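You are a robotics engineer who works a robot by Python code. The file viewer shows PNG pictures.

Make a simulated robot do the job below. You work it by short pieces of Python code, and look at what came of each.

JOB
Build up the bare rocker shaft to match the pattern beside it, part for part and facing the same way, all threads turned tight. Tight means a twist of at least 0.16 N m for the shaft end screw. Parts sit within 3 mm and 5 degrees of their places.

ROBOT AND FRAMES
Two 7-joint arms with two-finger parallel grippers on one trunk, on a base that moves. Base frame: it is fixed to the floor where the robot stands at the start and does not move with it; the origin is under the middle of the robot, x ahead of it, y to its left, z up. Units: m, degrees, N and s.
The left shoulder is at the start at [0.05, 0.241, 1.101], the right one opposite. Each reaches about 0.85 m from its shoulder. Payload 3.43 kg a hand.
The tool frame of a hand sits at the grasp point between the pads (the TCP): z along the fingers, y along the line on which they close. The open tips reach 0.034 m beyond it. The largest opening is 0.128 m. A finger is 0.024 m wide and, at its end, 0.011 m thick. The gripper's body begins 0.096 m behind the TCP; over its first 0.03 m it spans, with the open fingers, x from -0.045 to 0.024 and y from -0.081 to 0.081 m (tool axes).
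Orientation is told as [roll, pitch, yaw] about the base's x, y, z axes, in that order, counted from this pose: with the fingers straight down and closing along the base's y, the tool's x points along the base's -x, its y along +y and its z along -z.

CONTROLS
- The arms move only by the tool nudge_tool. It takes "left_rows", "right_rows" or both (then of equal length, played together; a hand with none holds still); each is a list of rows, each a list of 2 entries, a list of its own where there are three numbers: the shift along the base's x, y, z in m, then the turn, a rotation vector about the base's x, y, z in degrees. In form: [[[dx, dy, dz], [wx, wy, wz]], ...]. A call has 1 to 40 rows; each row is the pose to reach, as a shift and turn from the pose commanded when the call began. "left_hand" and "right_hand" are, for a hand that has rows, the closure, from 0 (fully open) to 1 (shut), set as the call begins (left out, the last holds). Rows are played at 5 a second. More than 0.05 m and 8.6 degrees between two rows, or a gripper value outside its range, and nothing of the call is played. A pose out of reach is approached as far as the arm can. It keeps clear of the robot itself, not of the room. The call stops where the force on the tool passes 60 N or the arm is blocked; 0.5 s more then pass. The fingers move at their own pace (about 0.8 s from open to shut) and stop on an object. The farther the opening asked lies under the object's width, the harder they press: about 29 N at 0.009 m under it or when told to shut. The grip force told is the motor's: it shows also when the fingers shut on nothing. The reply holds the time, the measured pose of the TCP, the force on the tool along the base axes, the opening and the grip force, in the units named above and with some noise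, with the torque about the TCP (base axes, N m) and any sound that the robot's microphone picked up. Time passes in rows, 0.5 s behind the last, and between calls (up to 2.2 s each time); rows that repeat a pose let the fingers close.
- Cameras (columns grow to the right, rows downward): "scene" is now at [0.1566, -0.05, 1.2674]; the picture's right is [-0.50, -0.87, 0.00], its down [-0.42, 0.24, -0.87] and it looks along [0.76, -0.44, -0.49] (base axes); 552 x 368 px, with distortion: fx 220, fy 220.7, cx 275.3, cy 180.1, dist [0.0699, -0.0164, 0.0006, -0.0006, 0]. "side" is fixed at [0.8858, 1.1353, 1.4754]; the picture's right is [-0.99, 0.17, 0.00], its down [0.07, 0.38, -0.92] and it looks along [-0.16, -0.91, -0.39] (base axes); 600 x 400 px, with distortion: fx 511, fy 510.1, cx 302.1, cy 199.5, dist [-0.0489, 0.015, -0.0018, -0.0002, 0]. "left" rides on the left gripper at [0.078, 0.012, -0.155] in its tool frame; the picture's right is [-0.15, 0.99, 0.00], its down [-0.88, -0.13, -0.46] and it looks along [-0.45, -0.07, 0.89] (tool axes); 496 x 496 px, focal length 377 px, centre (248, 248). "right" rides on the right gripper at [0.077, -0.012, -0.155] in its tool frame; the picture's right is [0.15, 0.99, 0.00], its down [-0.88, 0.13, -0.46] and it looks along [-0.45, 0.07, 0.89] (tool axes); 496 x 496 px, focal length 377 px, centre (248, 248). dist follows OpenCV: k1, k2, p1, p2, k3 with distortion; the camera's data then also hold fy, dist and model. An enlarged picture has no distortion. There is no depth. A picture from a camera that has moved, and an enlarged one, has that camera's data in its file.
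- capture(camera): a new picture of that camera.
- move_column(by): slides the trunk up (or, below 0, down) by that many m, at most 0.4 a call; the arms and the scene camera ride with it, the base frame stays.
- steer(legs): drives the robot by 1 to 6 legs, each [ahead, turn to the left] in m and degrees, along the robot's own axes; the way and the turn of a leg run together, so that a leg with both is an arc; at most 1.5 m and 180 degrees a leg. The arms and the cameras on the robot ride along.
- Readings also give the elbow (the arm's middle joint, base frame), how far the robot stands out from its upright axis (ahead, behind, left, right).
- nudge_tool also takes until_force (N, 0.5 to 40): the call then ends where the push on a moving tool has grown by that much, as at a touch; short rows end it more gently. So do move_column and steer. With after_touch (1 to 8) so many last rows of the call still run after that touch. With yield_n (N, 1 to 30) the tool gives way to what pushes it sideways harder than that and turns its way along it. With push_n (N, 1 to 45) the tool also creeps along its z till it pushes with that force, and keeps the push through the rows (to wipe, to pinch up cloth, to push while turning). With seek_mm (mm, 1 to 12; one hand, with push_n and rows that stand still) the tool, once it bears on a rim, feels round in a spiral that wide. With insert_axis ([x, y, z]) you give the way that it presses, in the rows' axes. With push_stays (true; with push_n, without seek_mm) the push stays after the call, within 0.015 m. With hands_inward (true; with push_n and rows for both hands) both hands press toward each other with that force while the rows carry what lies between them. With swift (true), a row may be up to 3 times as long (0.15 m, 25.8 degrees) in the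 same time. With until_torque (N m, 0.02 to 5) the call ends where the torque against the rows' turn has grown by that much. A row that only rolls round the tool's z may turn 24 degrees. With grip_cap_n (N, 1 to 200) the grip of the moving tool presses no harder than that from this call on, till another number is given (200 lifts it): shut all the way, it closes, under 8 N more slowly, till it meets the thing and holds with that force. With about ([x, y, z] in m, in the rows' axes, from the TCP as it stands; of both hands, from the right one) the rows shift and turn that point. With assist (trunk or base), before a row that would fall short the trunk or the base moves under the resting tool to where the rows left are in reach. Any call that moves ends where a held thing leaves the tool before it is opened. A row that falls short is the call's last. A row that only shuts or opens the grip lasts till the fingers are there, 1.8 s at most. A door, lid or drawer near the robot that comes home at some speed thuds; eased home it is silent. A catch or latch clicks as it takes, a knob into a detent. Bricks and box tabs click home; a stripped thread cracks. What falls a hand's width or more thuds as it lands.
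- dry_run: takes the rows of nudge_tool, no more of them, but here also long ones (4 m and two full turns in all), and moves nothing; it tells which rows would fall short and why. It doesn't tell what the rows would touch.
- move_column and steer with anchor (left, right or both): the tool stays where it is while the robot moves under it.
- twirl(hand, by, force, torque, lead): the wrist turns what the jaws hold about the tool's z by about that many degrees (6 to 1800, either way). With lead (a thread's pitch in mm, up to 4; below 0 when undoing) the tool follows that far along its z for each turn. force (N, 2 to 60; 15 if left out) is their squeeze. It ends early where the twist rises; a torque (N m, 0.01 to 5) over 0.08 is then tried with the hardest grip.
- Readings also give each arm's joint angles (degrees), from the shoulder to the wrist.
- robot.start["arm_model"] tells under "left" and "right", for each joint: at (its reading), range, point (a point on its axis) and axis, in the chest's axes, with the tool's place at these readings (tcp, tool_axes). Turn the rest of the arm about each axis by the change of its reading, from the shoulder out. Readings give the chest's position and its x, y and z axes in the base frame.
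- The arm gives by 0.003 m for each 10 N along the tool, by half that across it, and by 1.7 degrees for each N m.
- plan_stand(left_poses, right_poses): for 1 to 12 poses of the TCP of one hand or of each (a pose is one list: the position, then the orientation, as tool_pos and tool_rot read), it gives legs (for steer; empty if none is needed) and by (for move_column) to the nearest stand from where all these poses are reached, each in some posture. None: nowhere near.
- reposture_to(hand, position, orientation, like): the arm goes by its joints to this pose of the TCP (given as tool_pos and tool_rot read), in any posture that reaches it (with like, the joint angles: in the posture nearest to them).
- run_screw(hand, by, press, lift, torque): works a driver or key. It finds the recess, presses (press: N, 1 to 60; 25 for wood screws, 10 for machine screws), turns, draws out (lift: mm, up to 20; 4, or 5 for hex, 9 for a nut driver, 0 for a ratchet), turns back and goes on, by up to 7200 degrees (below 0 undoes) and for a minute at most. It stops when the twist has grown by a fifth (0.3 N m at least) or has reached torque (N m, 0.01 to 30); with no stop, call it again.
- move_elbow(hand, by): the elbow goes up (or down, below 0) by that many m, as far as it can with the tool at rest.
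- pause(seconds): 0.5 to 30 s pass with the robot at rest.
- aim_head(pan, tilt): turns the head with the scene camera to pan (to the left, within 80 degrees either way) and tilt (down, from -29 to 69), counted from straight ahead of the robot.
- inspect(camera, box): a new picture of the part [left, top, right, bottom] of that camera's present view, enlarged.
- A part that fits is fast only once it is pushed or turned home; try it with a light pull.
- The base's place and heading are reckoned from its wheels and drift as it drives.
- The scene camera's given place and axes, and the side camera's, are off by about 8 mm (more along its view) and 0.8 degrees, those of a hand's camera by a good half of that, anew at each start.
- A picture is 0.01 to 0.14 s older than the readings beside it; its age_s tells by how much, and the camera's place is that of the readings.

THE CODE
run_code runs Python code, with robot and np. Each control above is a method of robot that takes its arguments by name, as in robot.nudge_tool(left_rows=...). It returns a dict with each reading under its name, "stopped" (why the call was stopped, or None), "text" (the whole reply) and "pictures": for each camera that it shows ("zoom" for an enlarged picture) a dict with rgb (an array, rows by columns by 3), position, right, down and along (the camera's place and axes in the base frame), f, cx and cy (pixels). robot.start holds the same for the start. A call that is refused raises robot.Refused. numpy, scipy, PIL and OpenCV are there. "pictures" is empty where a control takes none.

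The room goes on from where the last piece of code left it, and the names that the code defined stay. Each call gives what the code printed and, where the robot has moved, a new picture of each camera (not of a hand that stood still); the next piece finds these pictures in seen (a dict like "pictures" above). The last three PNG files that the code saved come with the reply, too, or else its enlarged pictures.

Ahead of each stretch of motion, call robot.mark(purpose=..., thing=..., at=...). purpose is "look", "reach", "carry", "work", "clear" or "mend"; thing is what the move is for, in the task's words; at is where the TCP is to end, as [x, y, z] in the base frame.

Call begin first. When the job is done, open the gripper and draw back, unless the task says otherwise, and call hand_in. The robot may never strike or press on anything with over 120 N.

Request:
begin()

```text
The code runs in /workdir/runs/start0.
time_s: 0.0
left_tool_pos: [0.301, 0.0548, 1.278]
left_tool_rot: [-0.1, 0.0, 0.1]
left_contact_force: [-0.2, 0.4, 1.2]
left_moment: [-0.03, 0.0, -0.01]
left_grip_width: 0.128
left_gripper_force: 0.1
left_joint angles: [152.6, 14.1, -96.0, 71.8, -32.1, 115.2, -111.6]
left_elbow: [0.193, 0.2972, 1.3713]
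right_tool_pos: [0.3659, -0.2463, 1.2502]
right_tool_rot: [0.0, 0.1, -0.1]
right_contact_force: [-0.4, -0.3, 0.1]
right_moment: [-0.01, 0.0, -0.04]
right_grip_width: 0.1281
right_gripper_force: 0.0
right_joint angles: [-17.8, 146.7, 53.9, 78.4, 142.8, -113.4, 37.0]
right_elbow: [0.1431, -0.3981, 1.3534]
trunk travel left (down, up): [-0.272, 0.129]
robot x, y, heading: [-0.0022, -0.0014, 0.0]
stands out: [0.413, 0.28, 0.362, 0.472]
chest position: [-0.0001, -0.0007, 1.1006]
chest axes: [[1.0, 0.0, 0.0], [0.0, 1.0, 0.0], [0.0, 0.0, 1.0]]
head pan, tilt: [-30.0, 29.0]
at 0 s; pictures: scene, right, left, side
```

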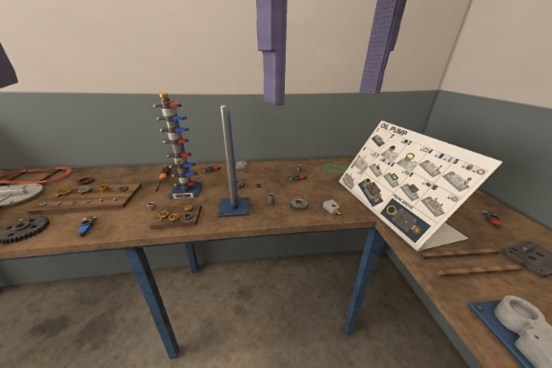

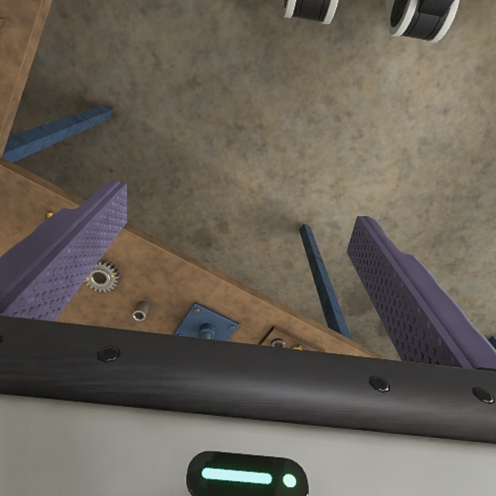

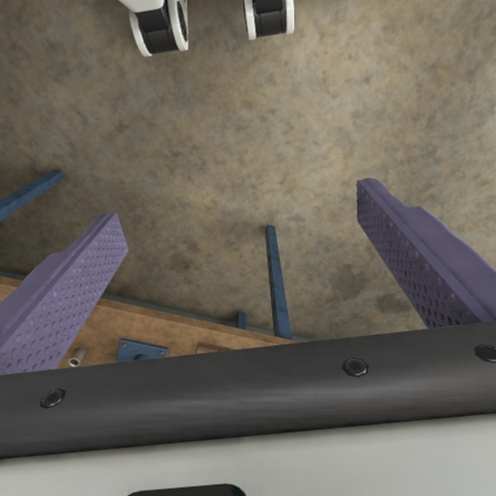

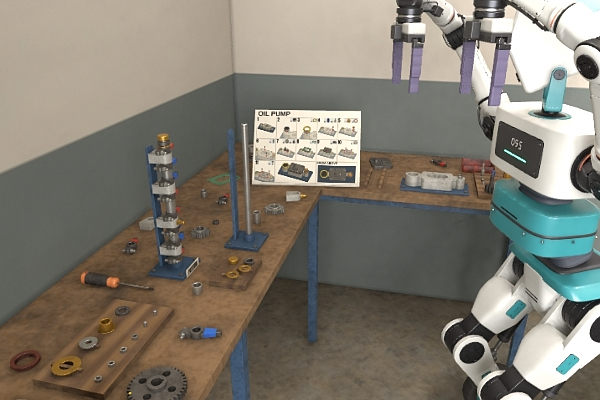

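```python
from PIL import Image
import cv2, json
print(robot.start.keys())
print(robot.start['arm_model'])
for k,v in robot.start['pictures'].items():
    print(k,{a:b for a,b in v.items() if a!='rgb'})
r=robot.inspect(camera='scene',box=[130,80,270,240])
z1=r['pictures']['zoom']; print(r['text']); print({a:b for a,b in z1.items() if a!='rgb'}, z1['rgb'].shape)
r=robot.inspect(camera='side',box=[120,115,280,295])
z2=r['pictures']['zoom']
```

```text
dict_keys(['stopped', 'text', 'time_s', 'left_tool_pos', 'left_tool_rot', 'left_contact_force', 'left_moment', 'left_grip_width', 'left_gripper_force', 'left_joint angles', 'left_elbow', 'right_tool_pos', 'right_tool_rot', 'right_contact_force', 'right_moment', 'right_grip_width', 'right_gripper_force', 'right_joint angles', 'right_elbow', 'trunk travel left (down, up)', 'robot x, y, heading', 'stands out', 'chest position', 'chest axes', 'head pan, tilt', 'pictures', 'arm_model'])
{'left': {'at': [152.56, 14.06, -96.02, 71.78, -32.12, 115.16, -111.57], 'range': [[-66.0, 170.0], [-23.0, 147.0], [-147.0, 147.0], [2.0, 144.0], [-164.0, 164.0], [-115.0, 115.0], [-172.0, 172.0]], 'point': [[0.05, 0.1767, 0.0], [0.05, 0.2411, 0.0], [0.0916, 0.2637, 0.0801], [0.1926, 0.2972, 0.2702], [0.2319, 0.2271, 0.3265], [0.3, 0.0557, 0.4136], [0.3001, 0.0556, 0.3586]], 'axis': [[0.0, -1.0, 0.0], [-0.8875, 0.0, 0.4608], [-0.447, -0.2429, -0.8609], [0.8709, 0.1017, -0.4808], [-0.3339, 0.8404, -0.4269], [0.9294, 0.3692, -0.0001], [-0.0006, 0.0018, 1.0]], 'slides': [False, False, False, False, False, False, False], 'tcp': [0.3002, 0.0552, 0.1776], 'tool_axes': [[-1.0, -0.0016, -0.0006], [-0.0016, 1.0, -0.0018], [0.0006, -0.0018, -1.0]]}, 'right': {'at': [-17.83, 146.67, 53.95, 78.39, 142.75, -113.4, 36.99], 'range': [[-66.0, 170.0], [-23.0, 147.0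], [-147.0, 147.0], [2.0, 144.0], [-164.0, 164.0], [-115.0, 115.0], [-172.0, 172.0]], 'point': [[0.05, -0.1768, 0.0], [0.05, -0.2412, 0.0], [0.0738, -0.2922, 0.074], [0.1432, -0.3979, 0.2514], [0.2158, -0.3585, 0.3042], [0.3655, -0.2461, 0.3854], [0.3655, -0.2461, 0.3304]], 'axis': [[0.0, -1.0, 0.0], [-0.952, 0.0, 0.3061], [0.2558, -0.5494, 0.7955], [-0.6707, 0.4918, 0.5553], [0.7335, 0.5511, 0.3979], [0.6007, -0.7995, 0.0], [0.0007, 0.0005, -1.0]], 'slides': [False, False, False, False, False, False, False], 'tcp': [0.3656, -0.246, 0.1494], 'tool_axes': [[-1.0, 0.0012, -0.0007], [0.0012, 1.0, 0.0005], [0.0007, 0.0005, -1.0]]}}
scene {'position': array([ 0.1566, -0.05  ,  1.2674]), 'right': array([-0.4997, -0.8662,  0.    ]), 'down': array([-0.4204,  0.2425, -0.8744]), 'along': array([ 0.7574, -0.4369, -0.4853]), 'f': 220.0, 'cx': 275.3, 'cy': 180.1, 'fy': 220.7, 'dist': array([ 0.0699, -0.0164,  0.0006, -0.0006,  0.    ]), 'model': 'radial', 'age_s': 0.049}
right {'position': array([ 0.2891, -0.2572,  1.4054]), 'right': array([-0.146 ,  0.9893, -0.001 ]), 'down': array([0.8804, 0.1304, 0.4561]), 'along': array([ 0.4513,  0.0657, -0.89  ]), 'f': 376.7, 'cx': 248.0, 'cy': 248.0, 'age_s': 0.049}
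left {'position': array([0.2228, 0.0669, 1.4347]), 'right': array([ 0.1449,  0.9894, -0.0014]), 'down': array([ 0.8803, -0.1282,  0.4566]), 'along': array([ 0.4517, -0.0675, -0.8896]), 'f': 376.7, 'cx': 248.0, 'cy': 248.0, 'age_s': 0.04}
side {'position': array([0.8858, 1.1353, 1.4754]), 'right': array([-0.9853,  0.1706,  0.    ]), 'down': array([ 0.0658,  0.38  , -0.9227]), 'along': array([-0.1574, -0.9091, -0.3856]), 'f': 511.0, 'cx': 302.1, 'cy': 199.5, 'fy': 510.1, 'dist': array([-0.0489,  0.015 , -0.0018, -0.0002,  0.    ]), 'model': 'radial', 'age_s': 0.053}
2.36 times; it has an f, cx and cy of its own
{'position': array([ 0.1566, -0.05  ,  1.2674]), 'right': array([-0.4997, -0.8662,  0.    ]), 'down': array([-0.4204,  0.2425, -0.8744]), 'along': array([ 0.7574, -0.4369, -0.4853]), 'f': 518.5, 'cx': 448.7, 'cy': 232.3, 'age_s': 0.049} (372, 552, 3)
at 0 s; pictures: 002_zoom.png, 003_zoom.png
```

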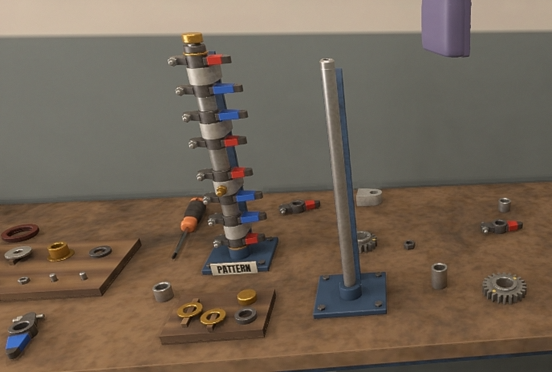

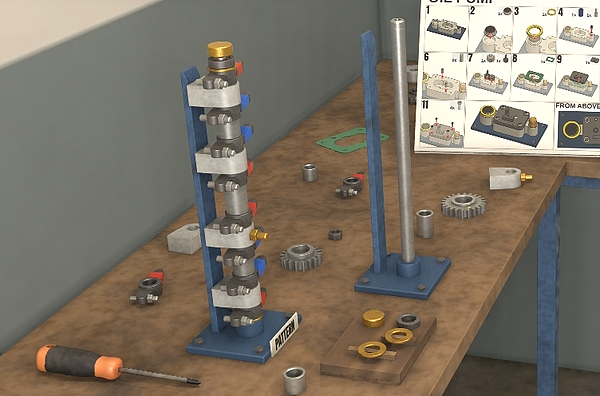

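```python
def insp(cam,box,name=None,scale=1):
    r=robot.inspect(camera=cam,box=box)
    z=r['pictures']['zoom']
    if name:
        im=Image.fromarray(z['rgb'])
        if scale!=1: im=im.resize((int(im.width*scale),int(im.height*scale)),Image.LANCZOS)
        im.save(name)
    return z
za=insp('side',[125,125,215,205],'a.png',1.6)
zb=insp('side',[125,200,225,290],'b.png',1.6)
zc=insp('side',[185,240,275,300],'c.png',1.6)
```

```text
at 0 s; pictures: a.png, b.png, c.png
```

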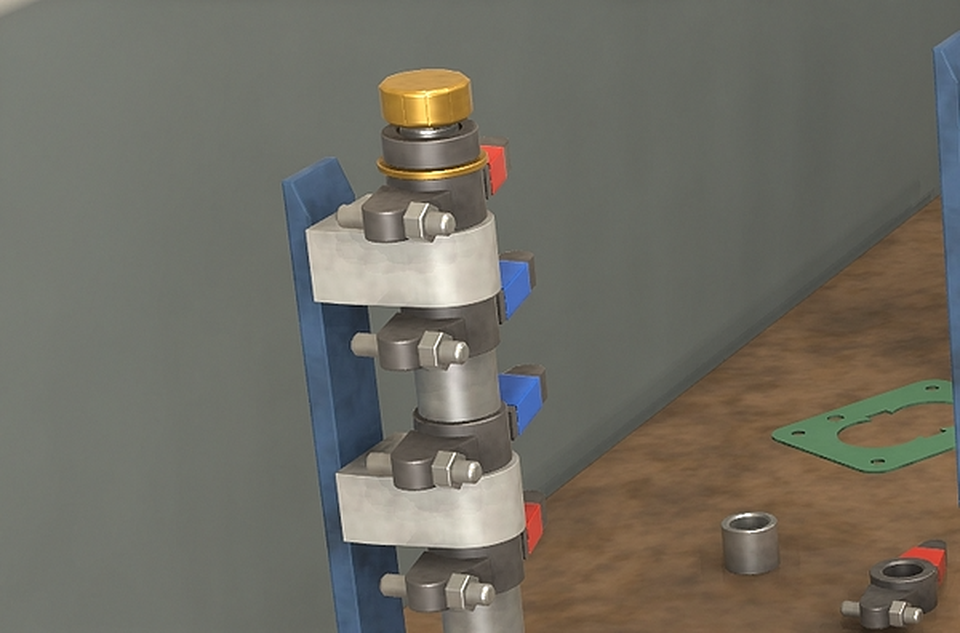

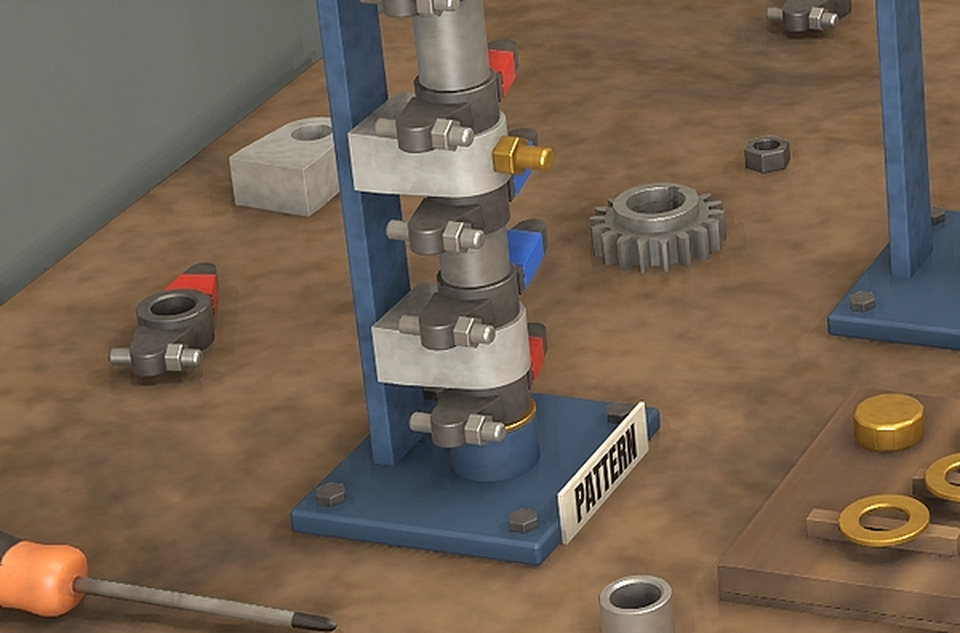

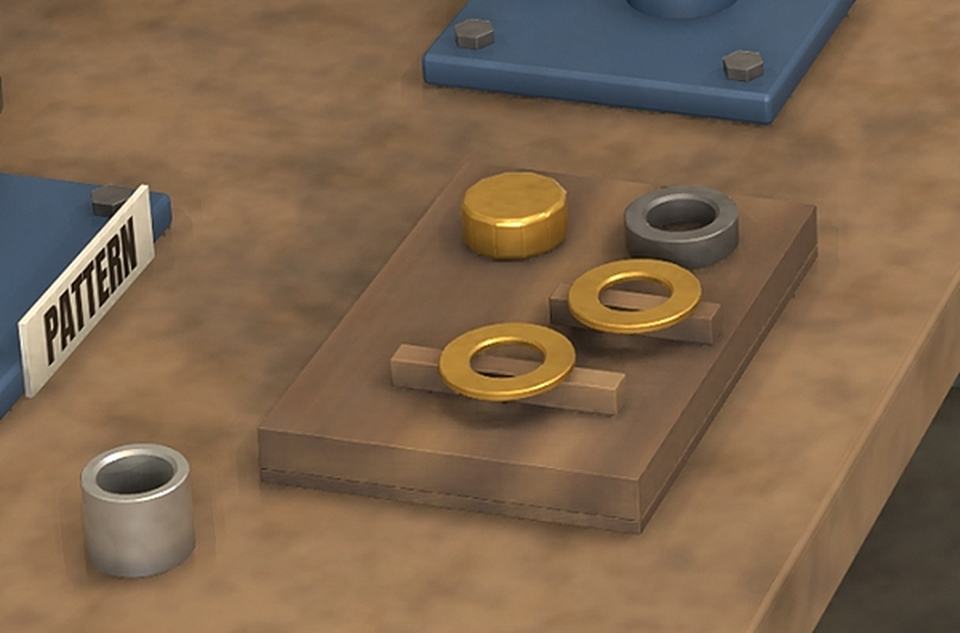

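```python
zd=insp('scene',[135,88,215,148],'a.png',1.8)
ze=insp('scene',[140,145,225,205],'b.png',1.8)
zf=insp('scene',[135,190,215,240],'c.png',1.8)
```

```text
at 0 s; pictures: a.png, b.png, c.png
```

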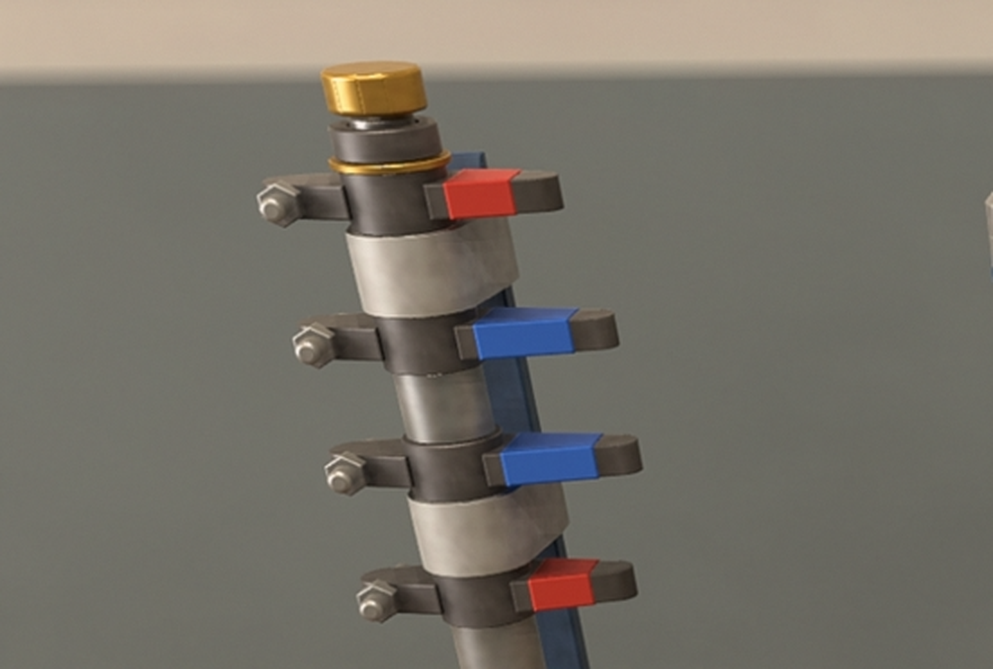

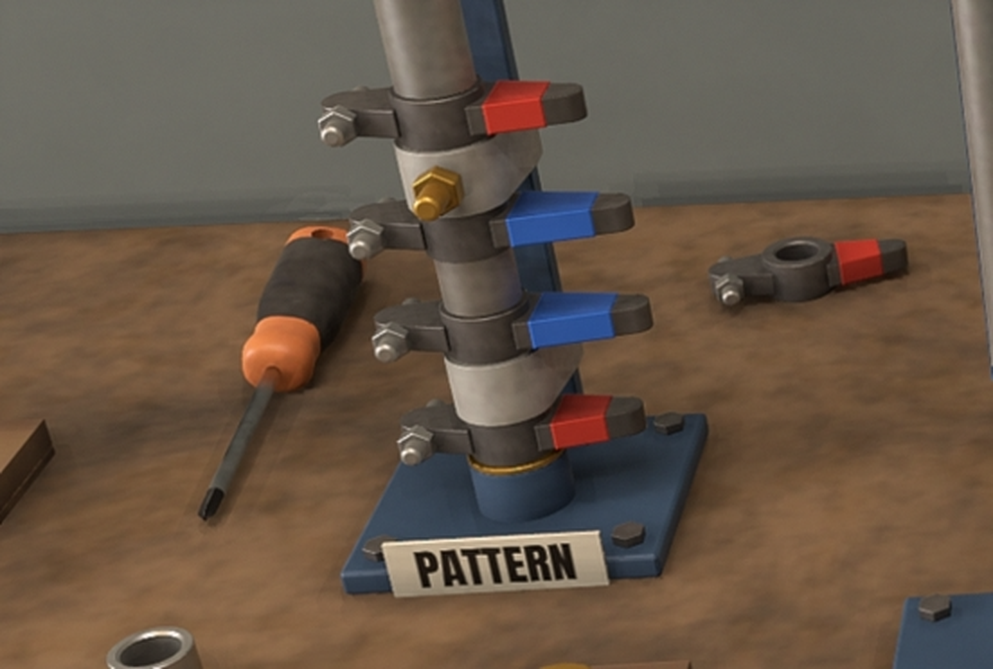

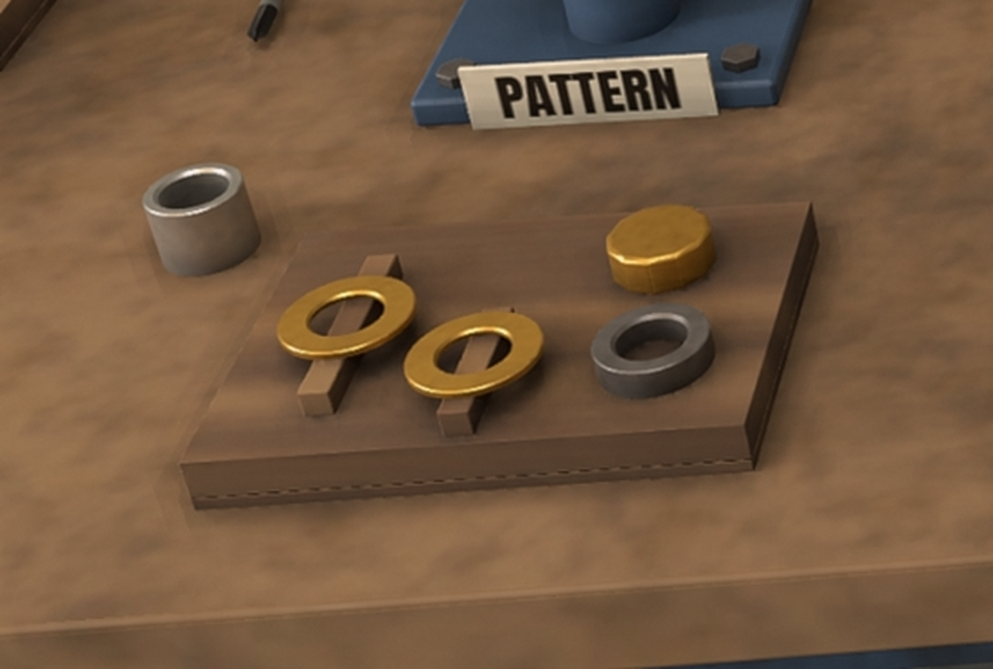

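```python
za=insp('side',[0,270,240,400],'a.png',1.8)
zb=insp('side',[340,140,520,220],'b.png',1.8)
zc=insp('side',[110,150,330,280],'c.png',1.8)
```

```text
at 0 s; pictures: a.png, b.png, c.png
```

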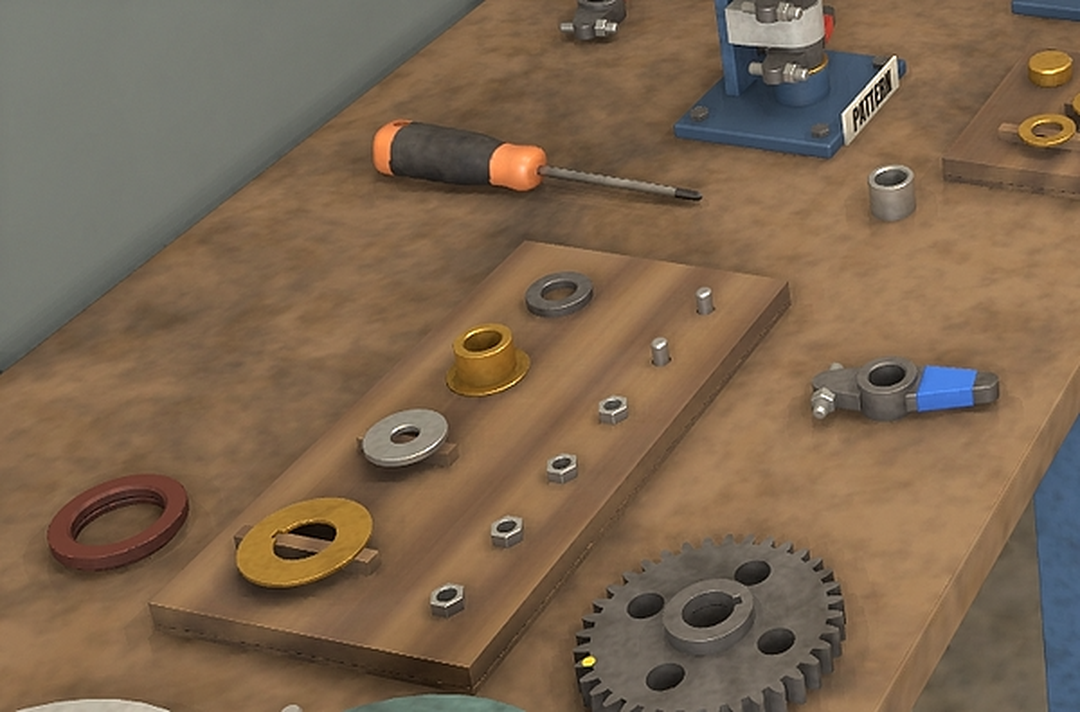

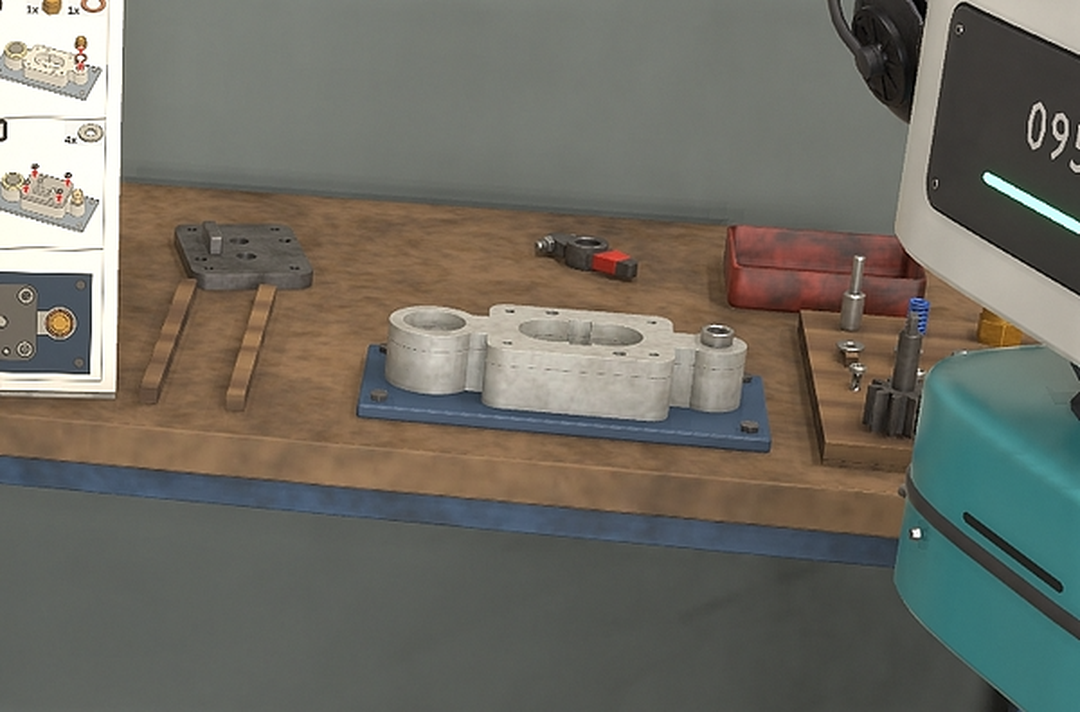

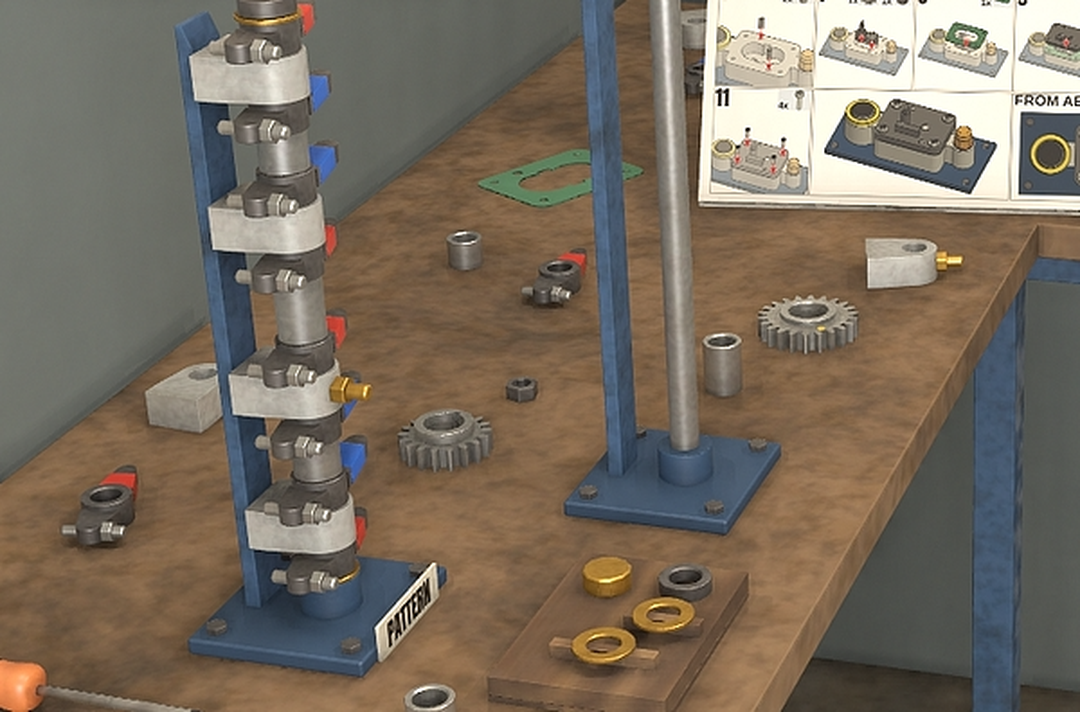

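```python
za=insp('scene',[0,150,150,260],'a.png',1.8)
zb=insp('scene',[180,145,360,235],'b.png',1.8)
zc=insp('scene',[400,190,552,368],'c.png',1.8)
```

```text
at 0 s; pictures: a.png, b.png, c.png
```

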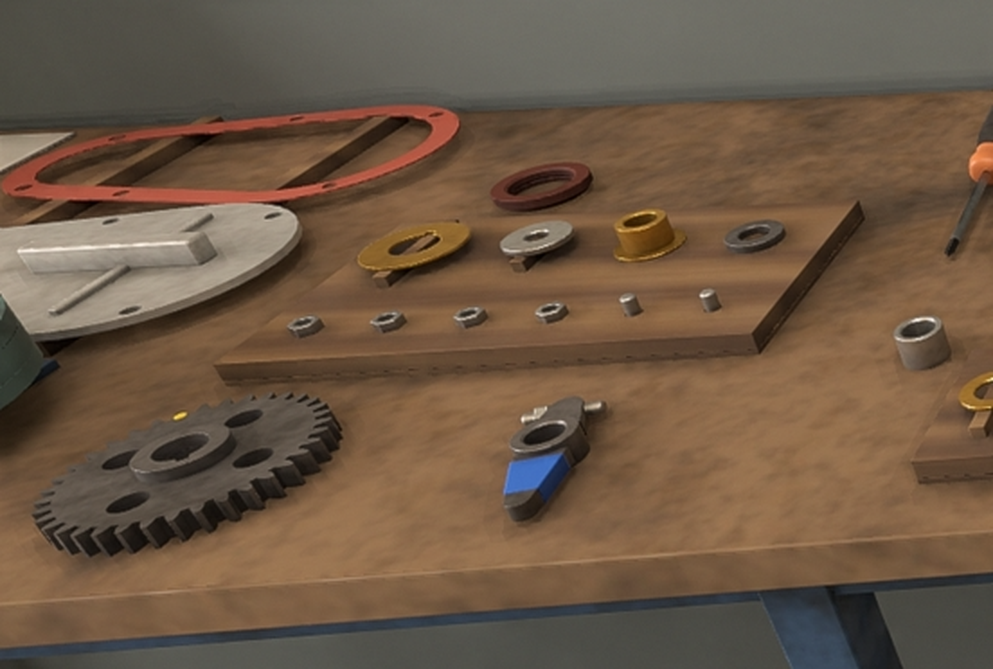

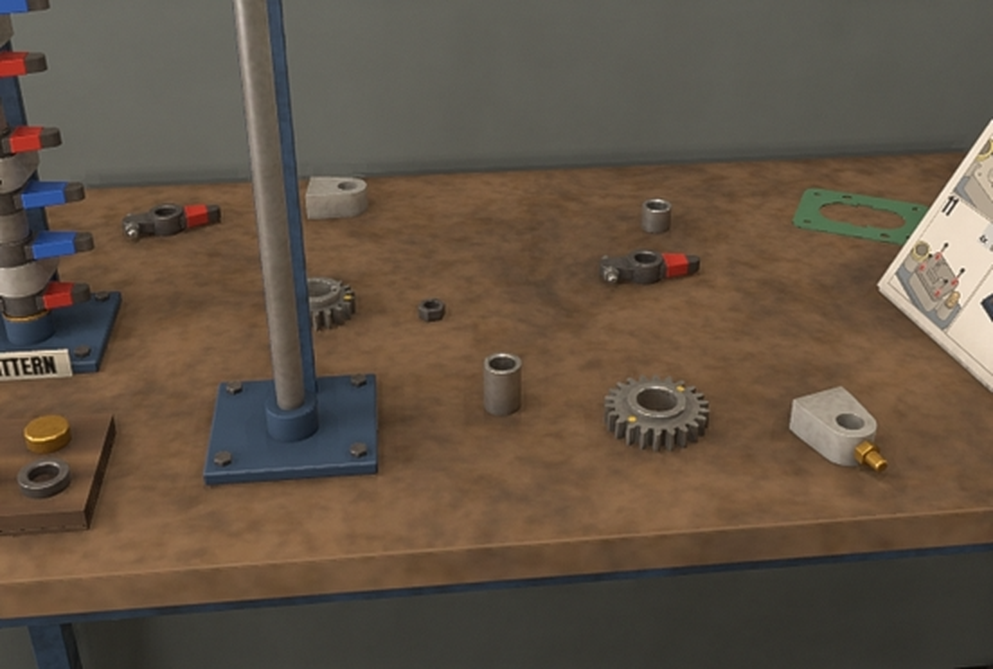

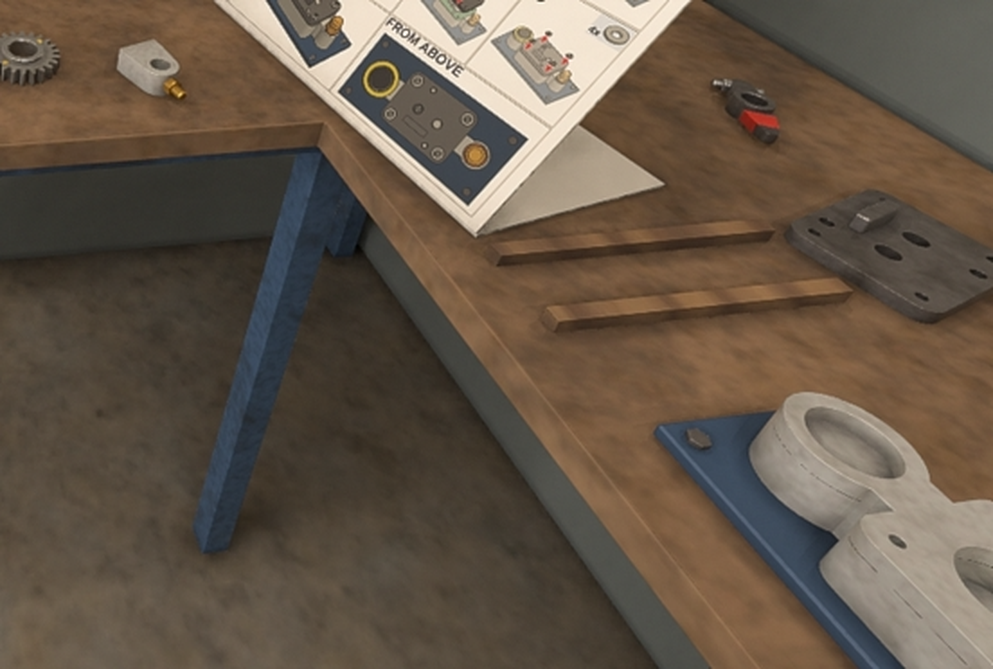

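```python
za=insp('side',[225,130,285,180],'a.png',1.5)
robot.mark(purpose='look',thing='loose parts on the benches',at=[0.301,0.055,1.278])
r=robot.aim_head(pan=30,tilt=29)
print(r['text'])
sL=robot.capture(camera='scene')['pictures']['scene']
Image.fromarray(sL['rgb']).resize((1104,736),Image.LANCZOS).save('b.png')
```

```text
time_s: 1.7
left_tool_pos: [0.301, 0.0548, 1.278]
left_tool_rot: [-0.1, 0.0, 0.1]
left_contact_force: [0.0, 0.7, 0.4]
left_moment: [-0.01, -0.02, 0.0]
left_grip_width: 0.128
left_gripper_force: 0.0
left_joint angles: [152.6, 14.1, -96.0, 71.8, -32.1, 115.2, -111.6]
left_elbow: [0.193, 0.2972, 1.3713]
right_tool_pos: [0.3659, -0.2463, 1.2502]
right_tool_rot: [0.0, 0.1, -0.1]
right_contact_force: [0.3, 0.1, -0.2]
right_moment: [0.0, 0.01, 0.01]
right_grip_width: 0.1281
right_gripper_force: 0.0
right_joint angles: [-17.8, 146.7, 53.9, 78.4, 142.8, -113.4, 37.0]
right_elbow: [0.1431, -0.3981, 1.3534]
trunk travel left (down, up): [-0.272, 0.129]
robot x, y, heading: [-0.0022, -0.0014, 0.0]
stands out: [0.413, 0.28, 0.362, 0.472]
chest position: [-0.0001, -0.0007, 1.1006]
chest axes: [[1.0, 0.0, 0.0], [0.0, 1.0, 0.0], [0.0, 0.0, 1.0]]
head pan, tilt: [30.0, 29.0]
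at 2 s; pictures: scene, side, a.png, b.png
```

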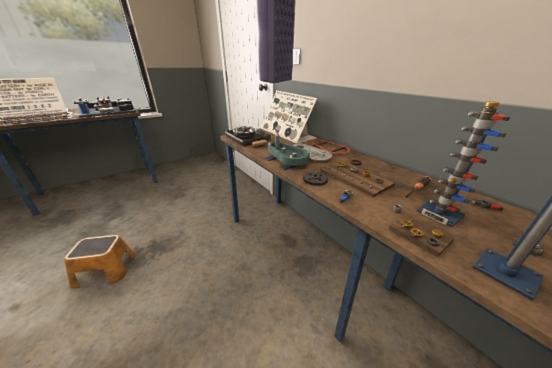

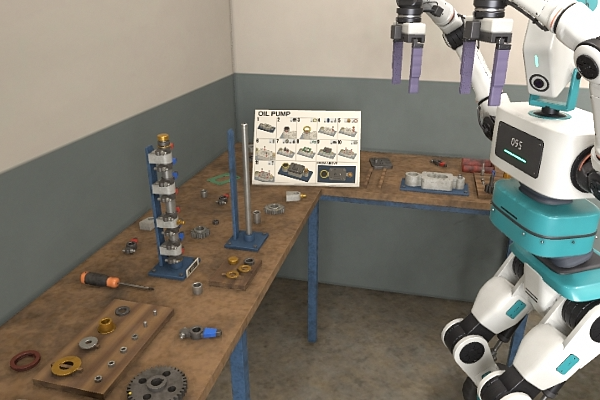

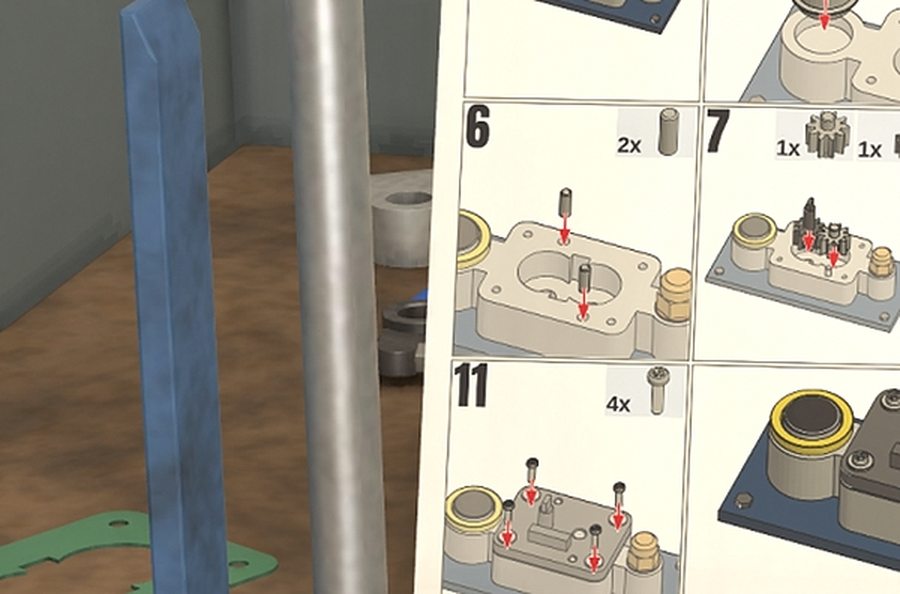

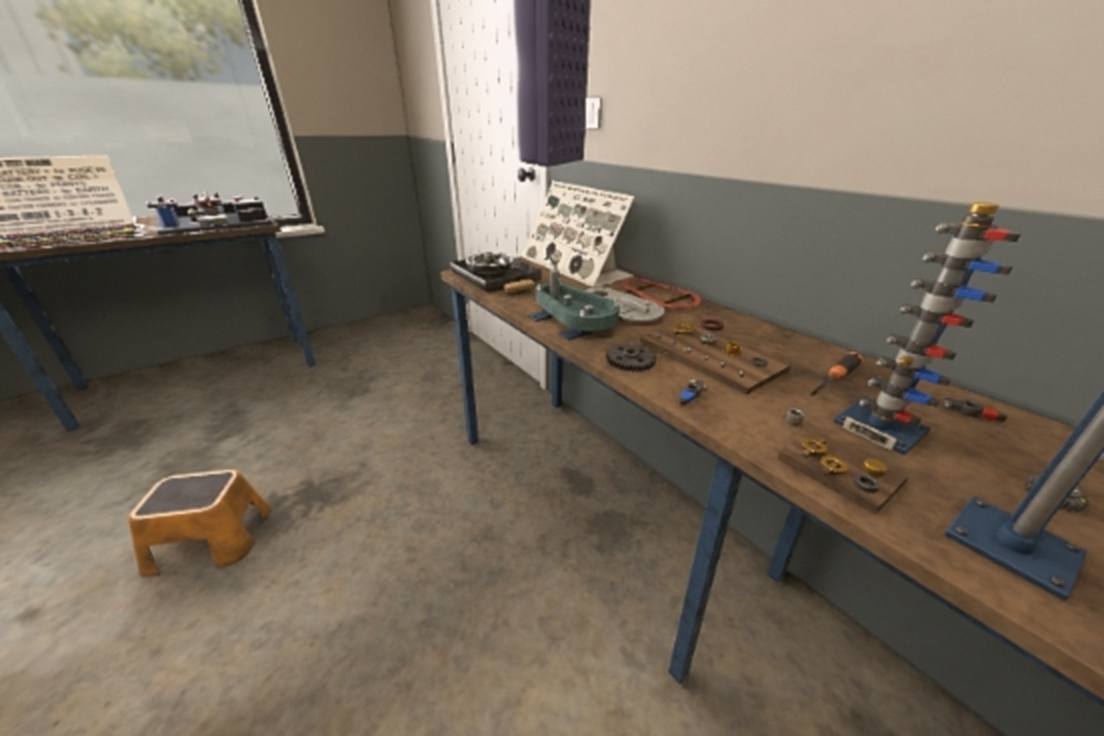

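```python
za=insp('scene',[210,85,360,185],'a.png',1.8)
zb=insp('scene',[0,70,170,140],'b.png',1.8)
zc=insp('scene',[370,170,552,310],'c.png',1.8)
```

```text
at 2 s; pictures: a.png, b.png, c.png
```

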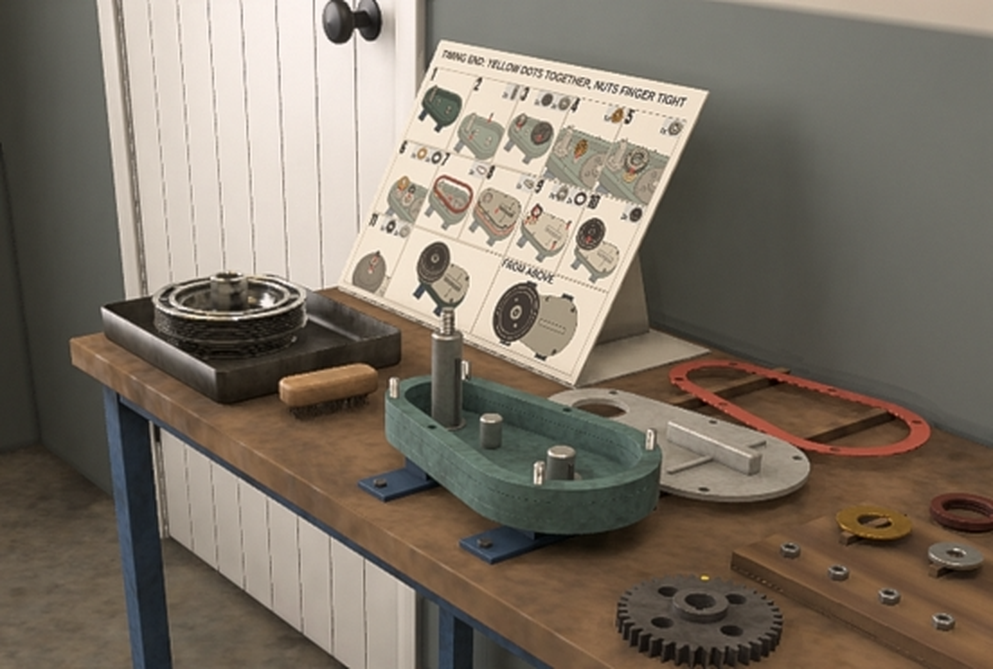

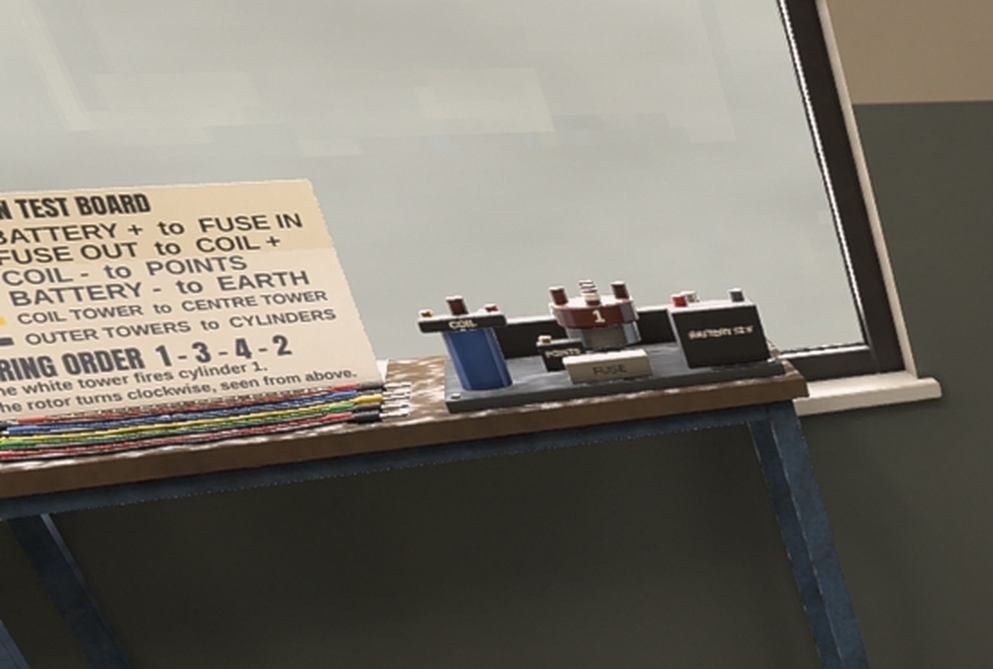

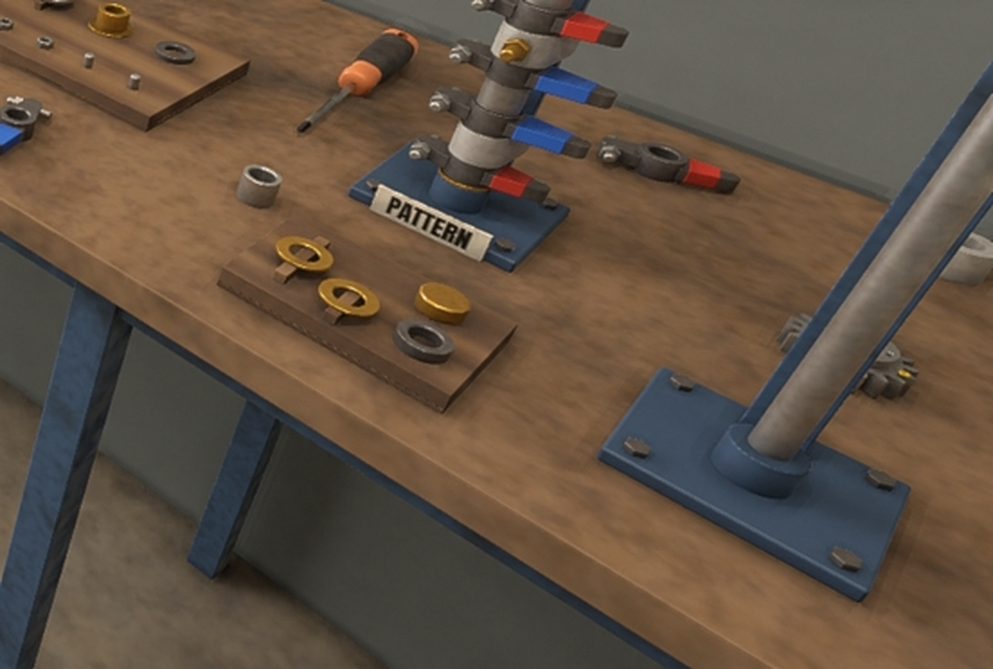

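```python
robot.mark(purpose='look',thing='loose parts on the right bench',at=[0.301,0.055,1.278])
r=robot.aim_head(pan=-80,tilt=29)
sR=robot.capture(camera='scene')['pictures']['scene']
Image.fromarray(sR['rgb']).resize((1104,736),Image.LANCZOS).save('b.png')
print({a:b for a,b in sR.items() if a!='rgb'})
```

```text
{'position': array([ 0.0875, -0.0985,  1.2674]), 'right': array([-0.9846, -0.1749,  0.    ]), 'down': array([-0.0849,  0.4778, -0.8744]), 'along': array([ 0.1529, -0.8609, -0.4853]), 'f': 220.0, 'cx': 275.3, 'cy': 180.1, 'fy': 220.7, 'dist': array([ 0.0699, -0.0164,  0.0006, -0.0006,  0.    ]), 'model': 'radial', 'age_s': 0.028}
at 4 s; pictures: scene, side, b.png
```

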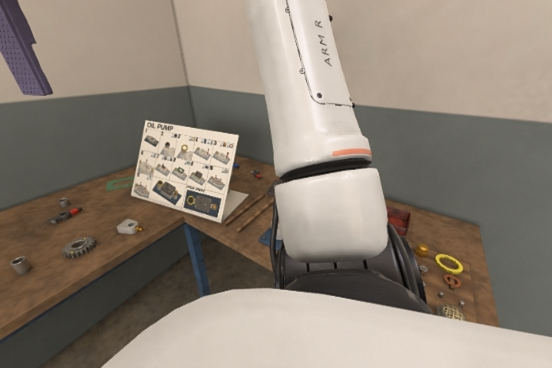

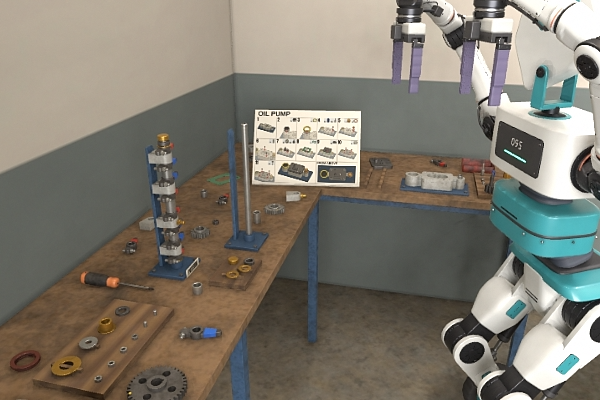

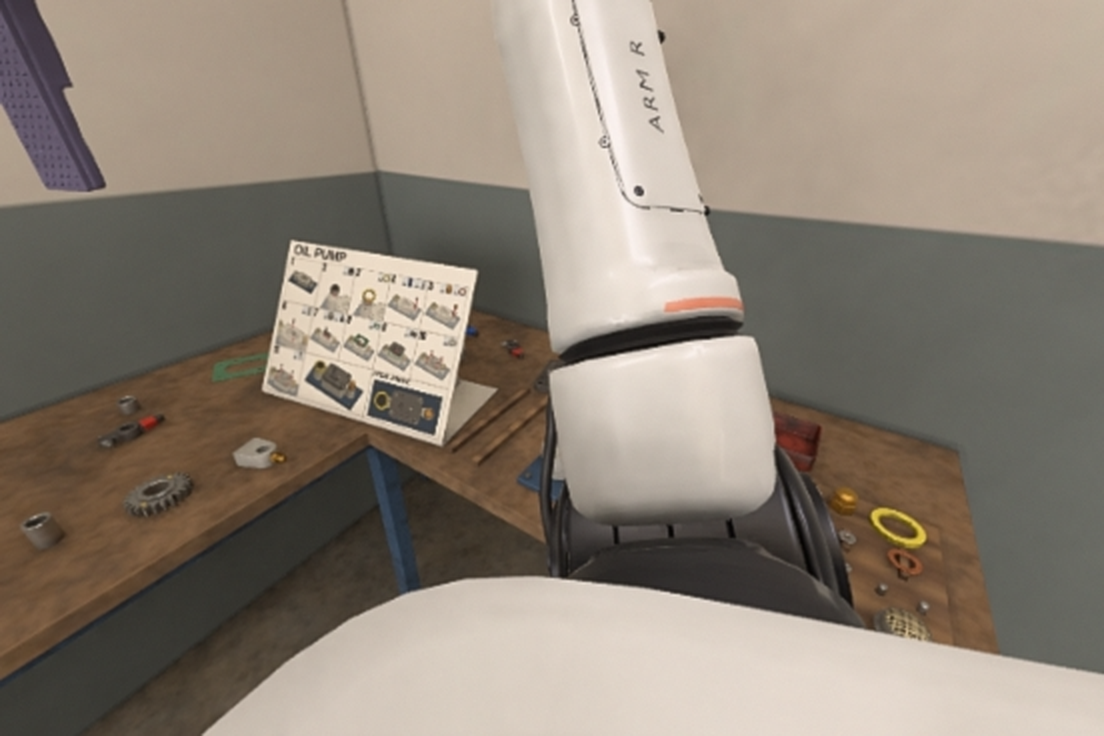

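```python
za=insp('scene',[205,135,295,200],'a.png',1.8)
zb=insp('scene',[0,170,160,290],'b.png',1.8)
zc=insp('side',[350,140,440,200],'c.png',1.6)
```

```text
at 4 s; pictures: a.png, b.png, c.png
```

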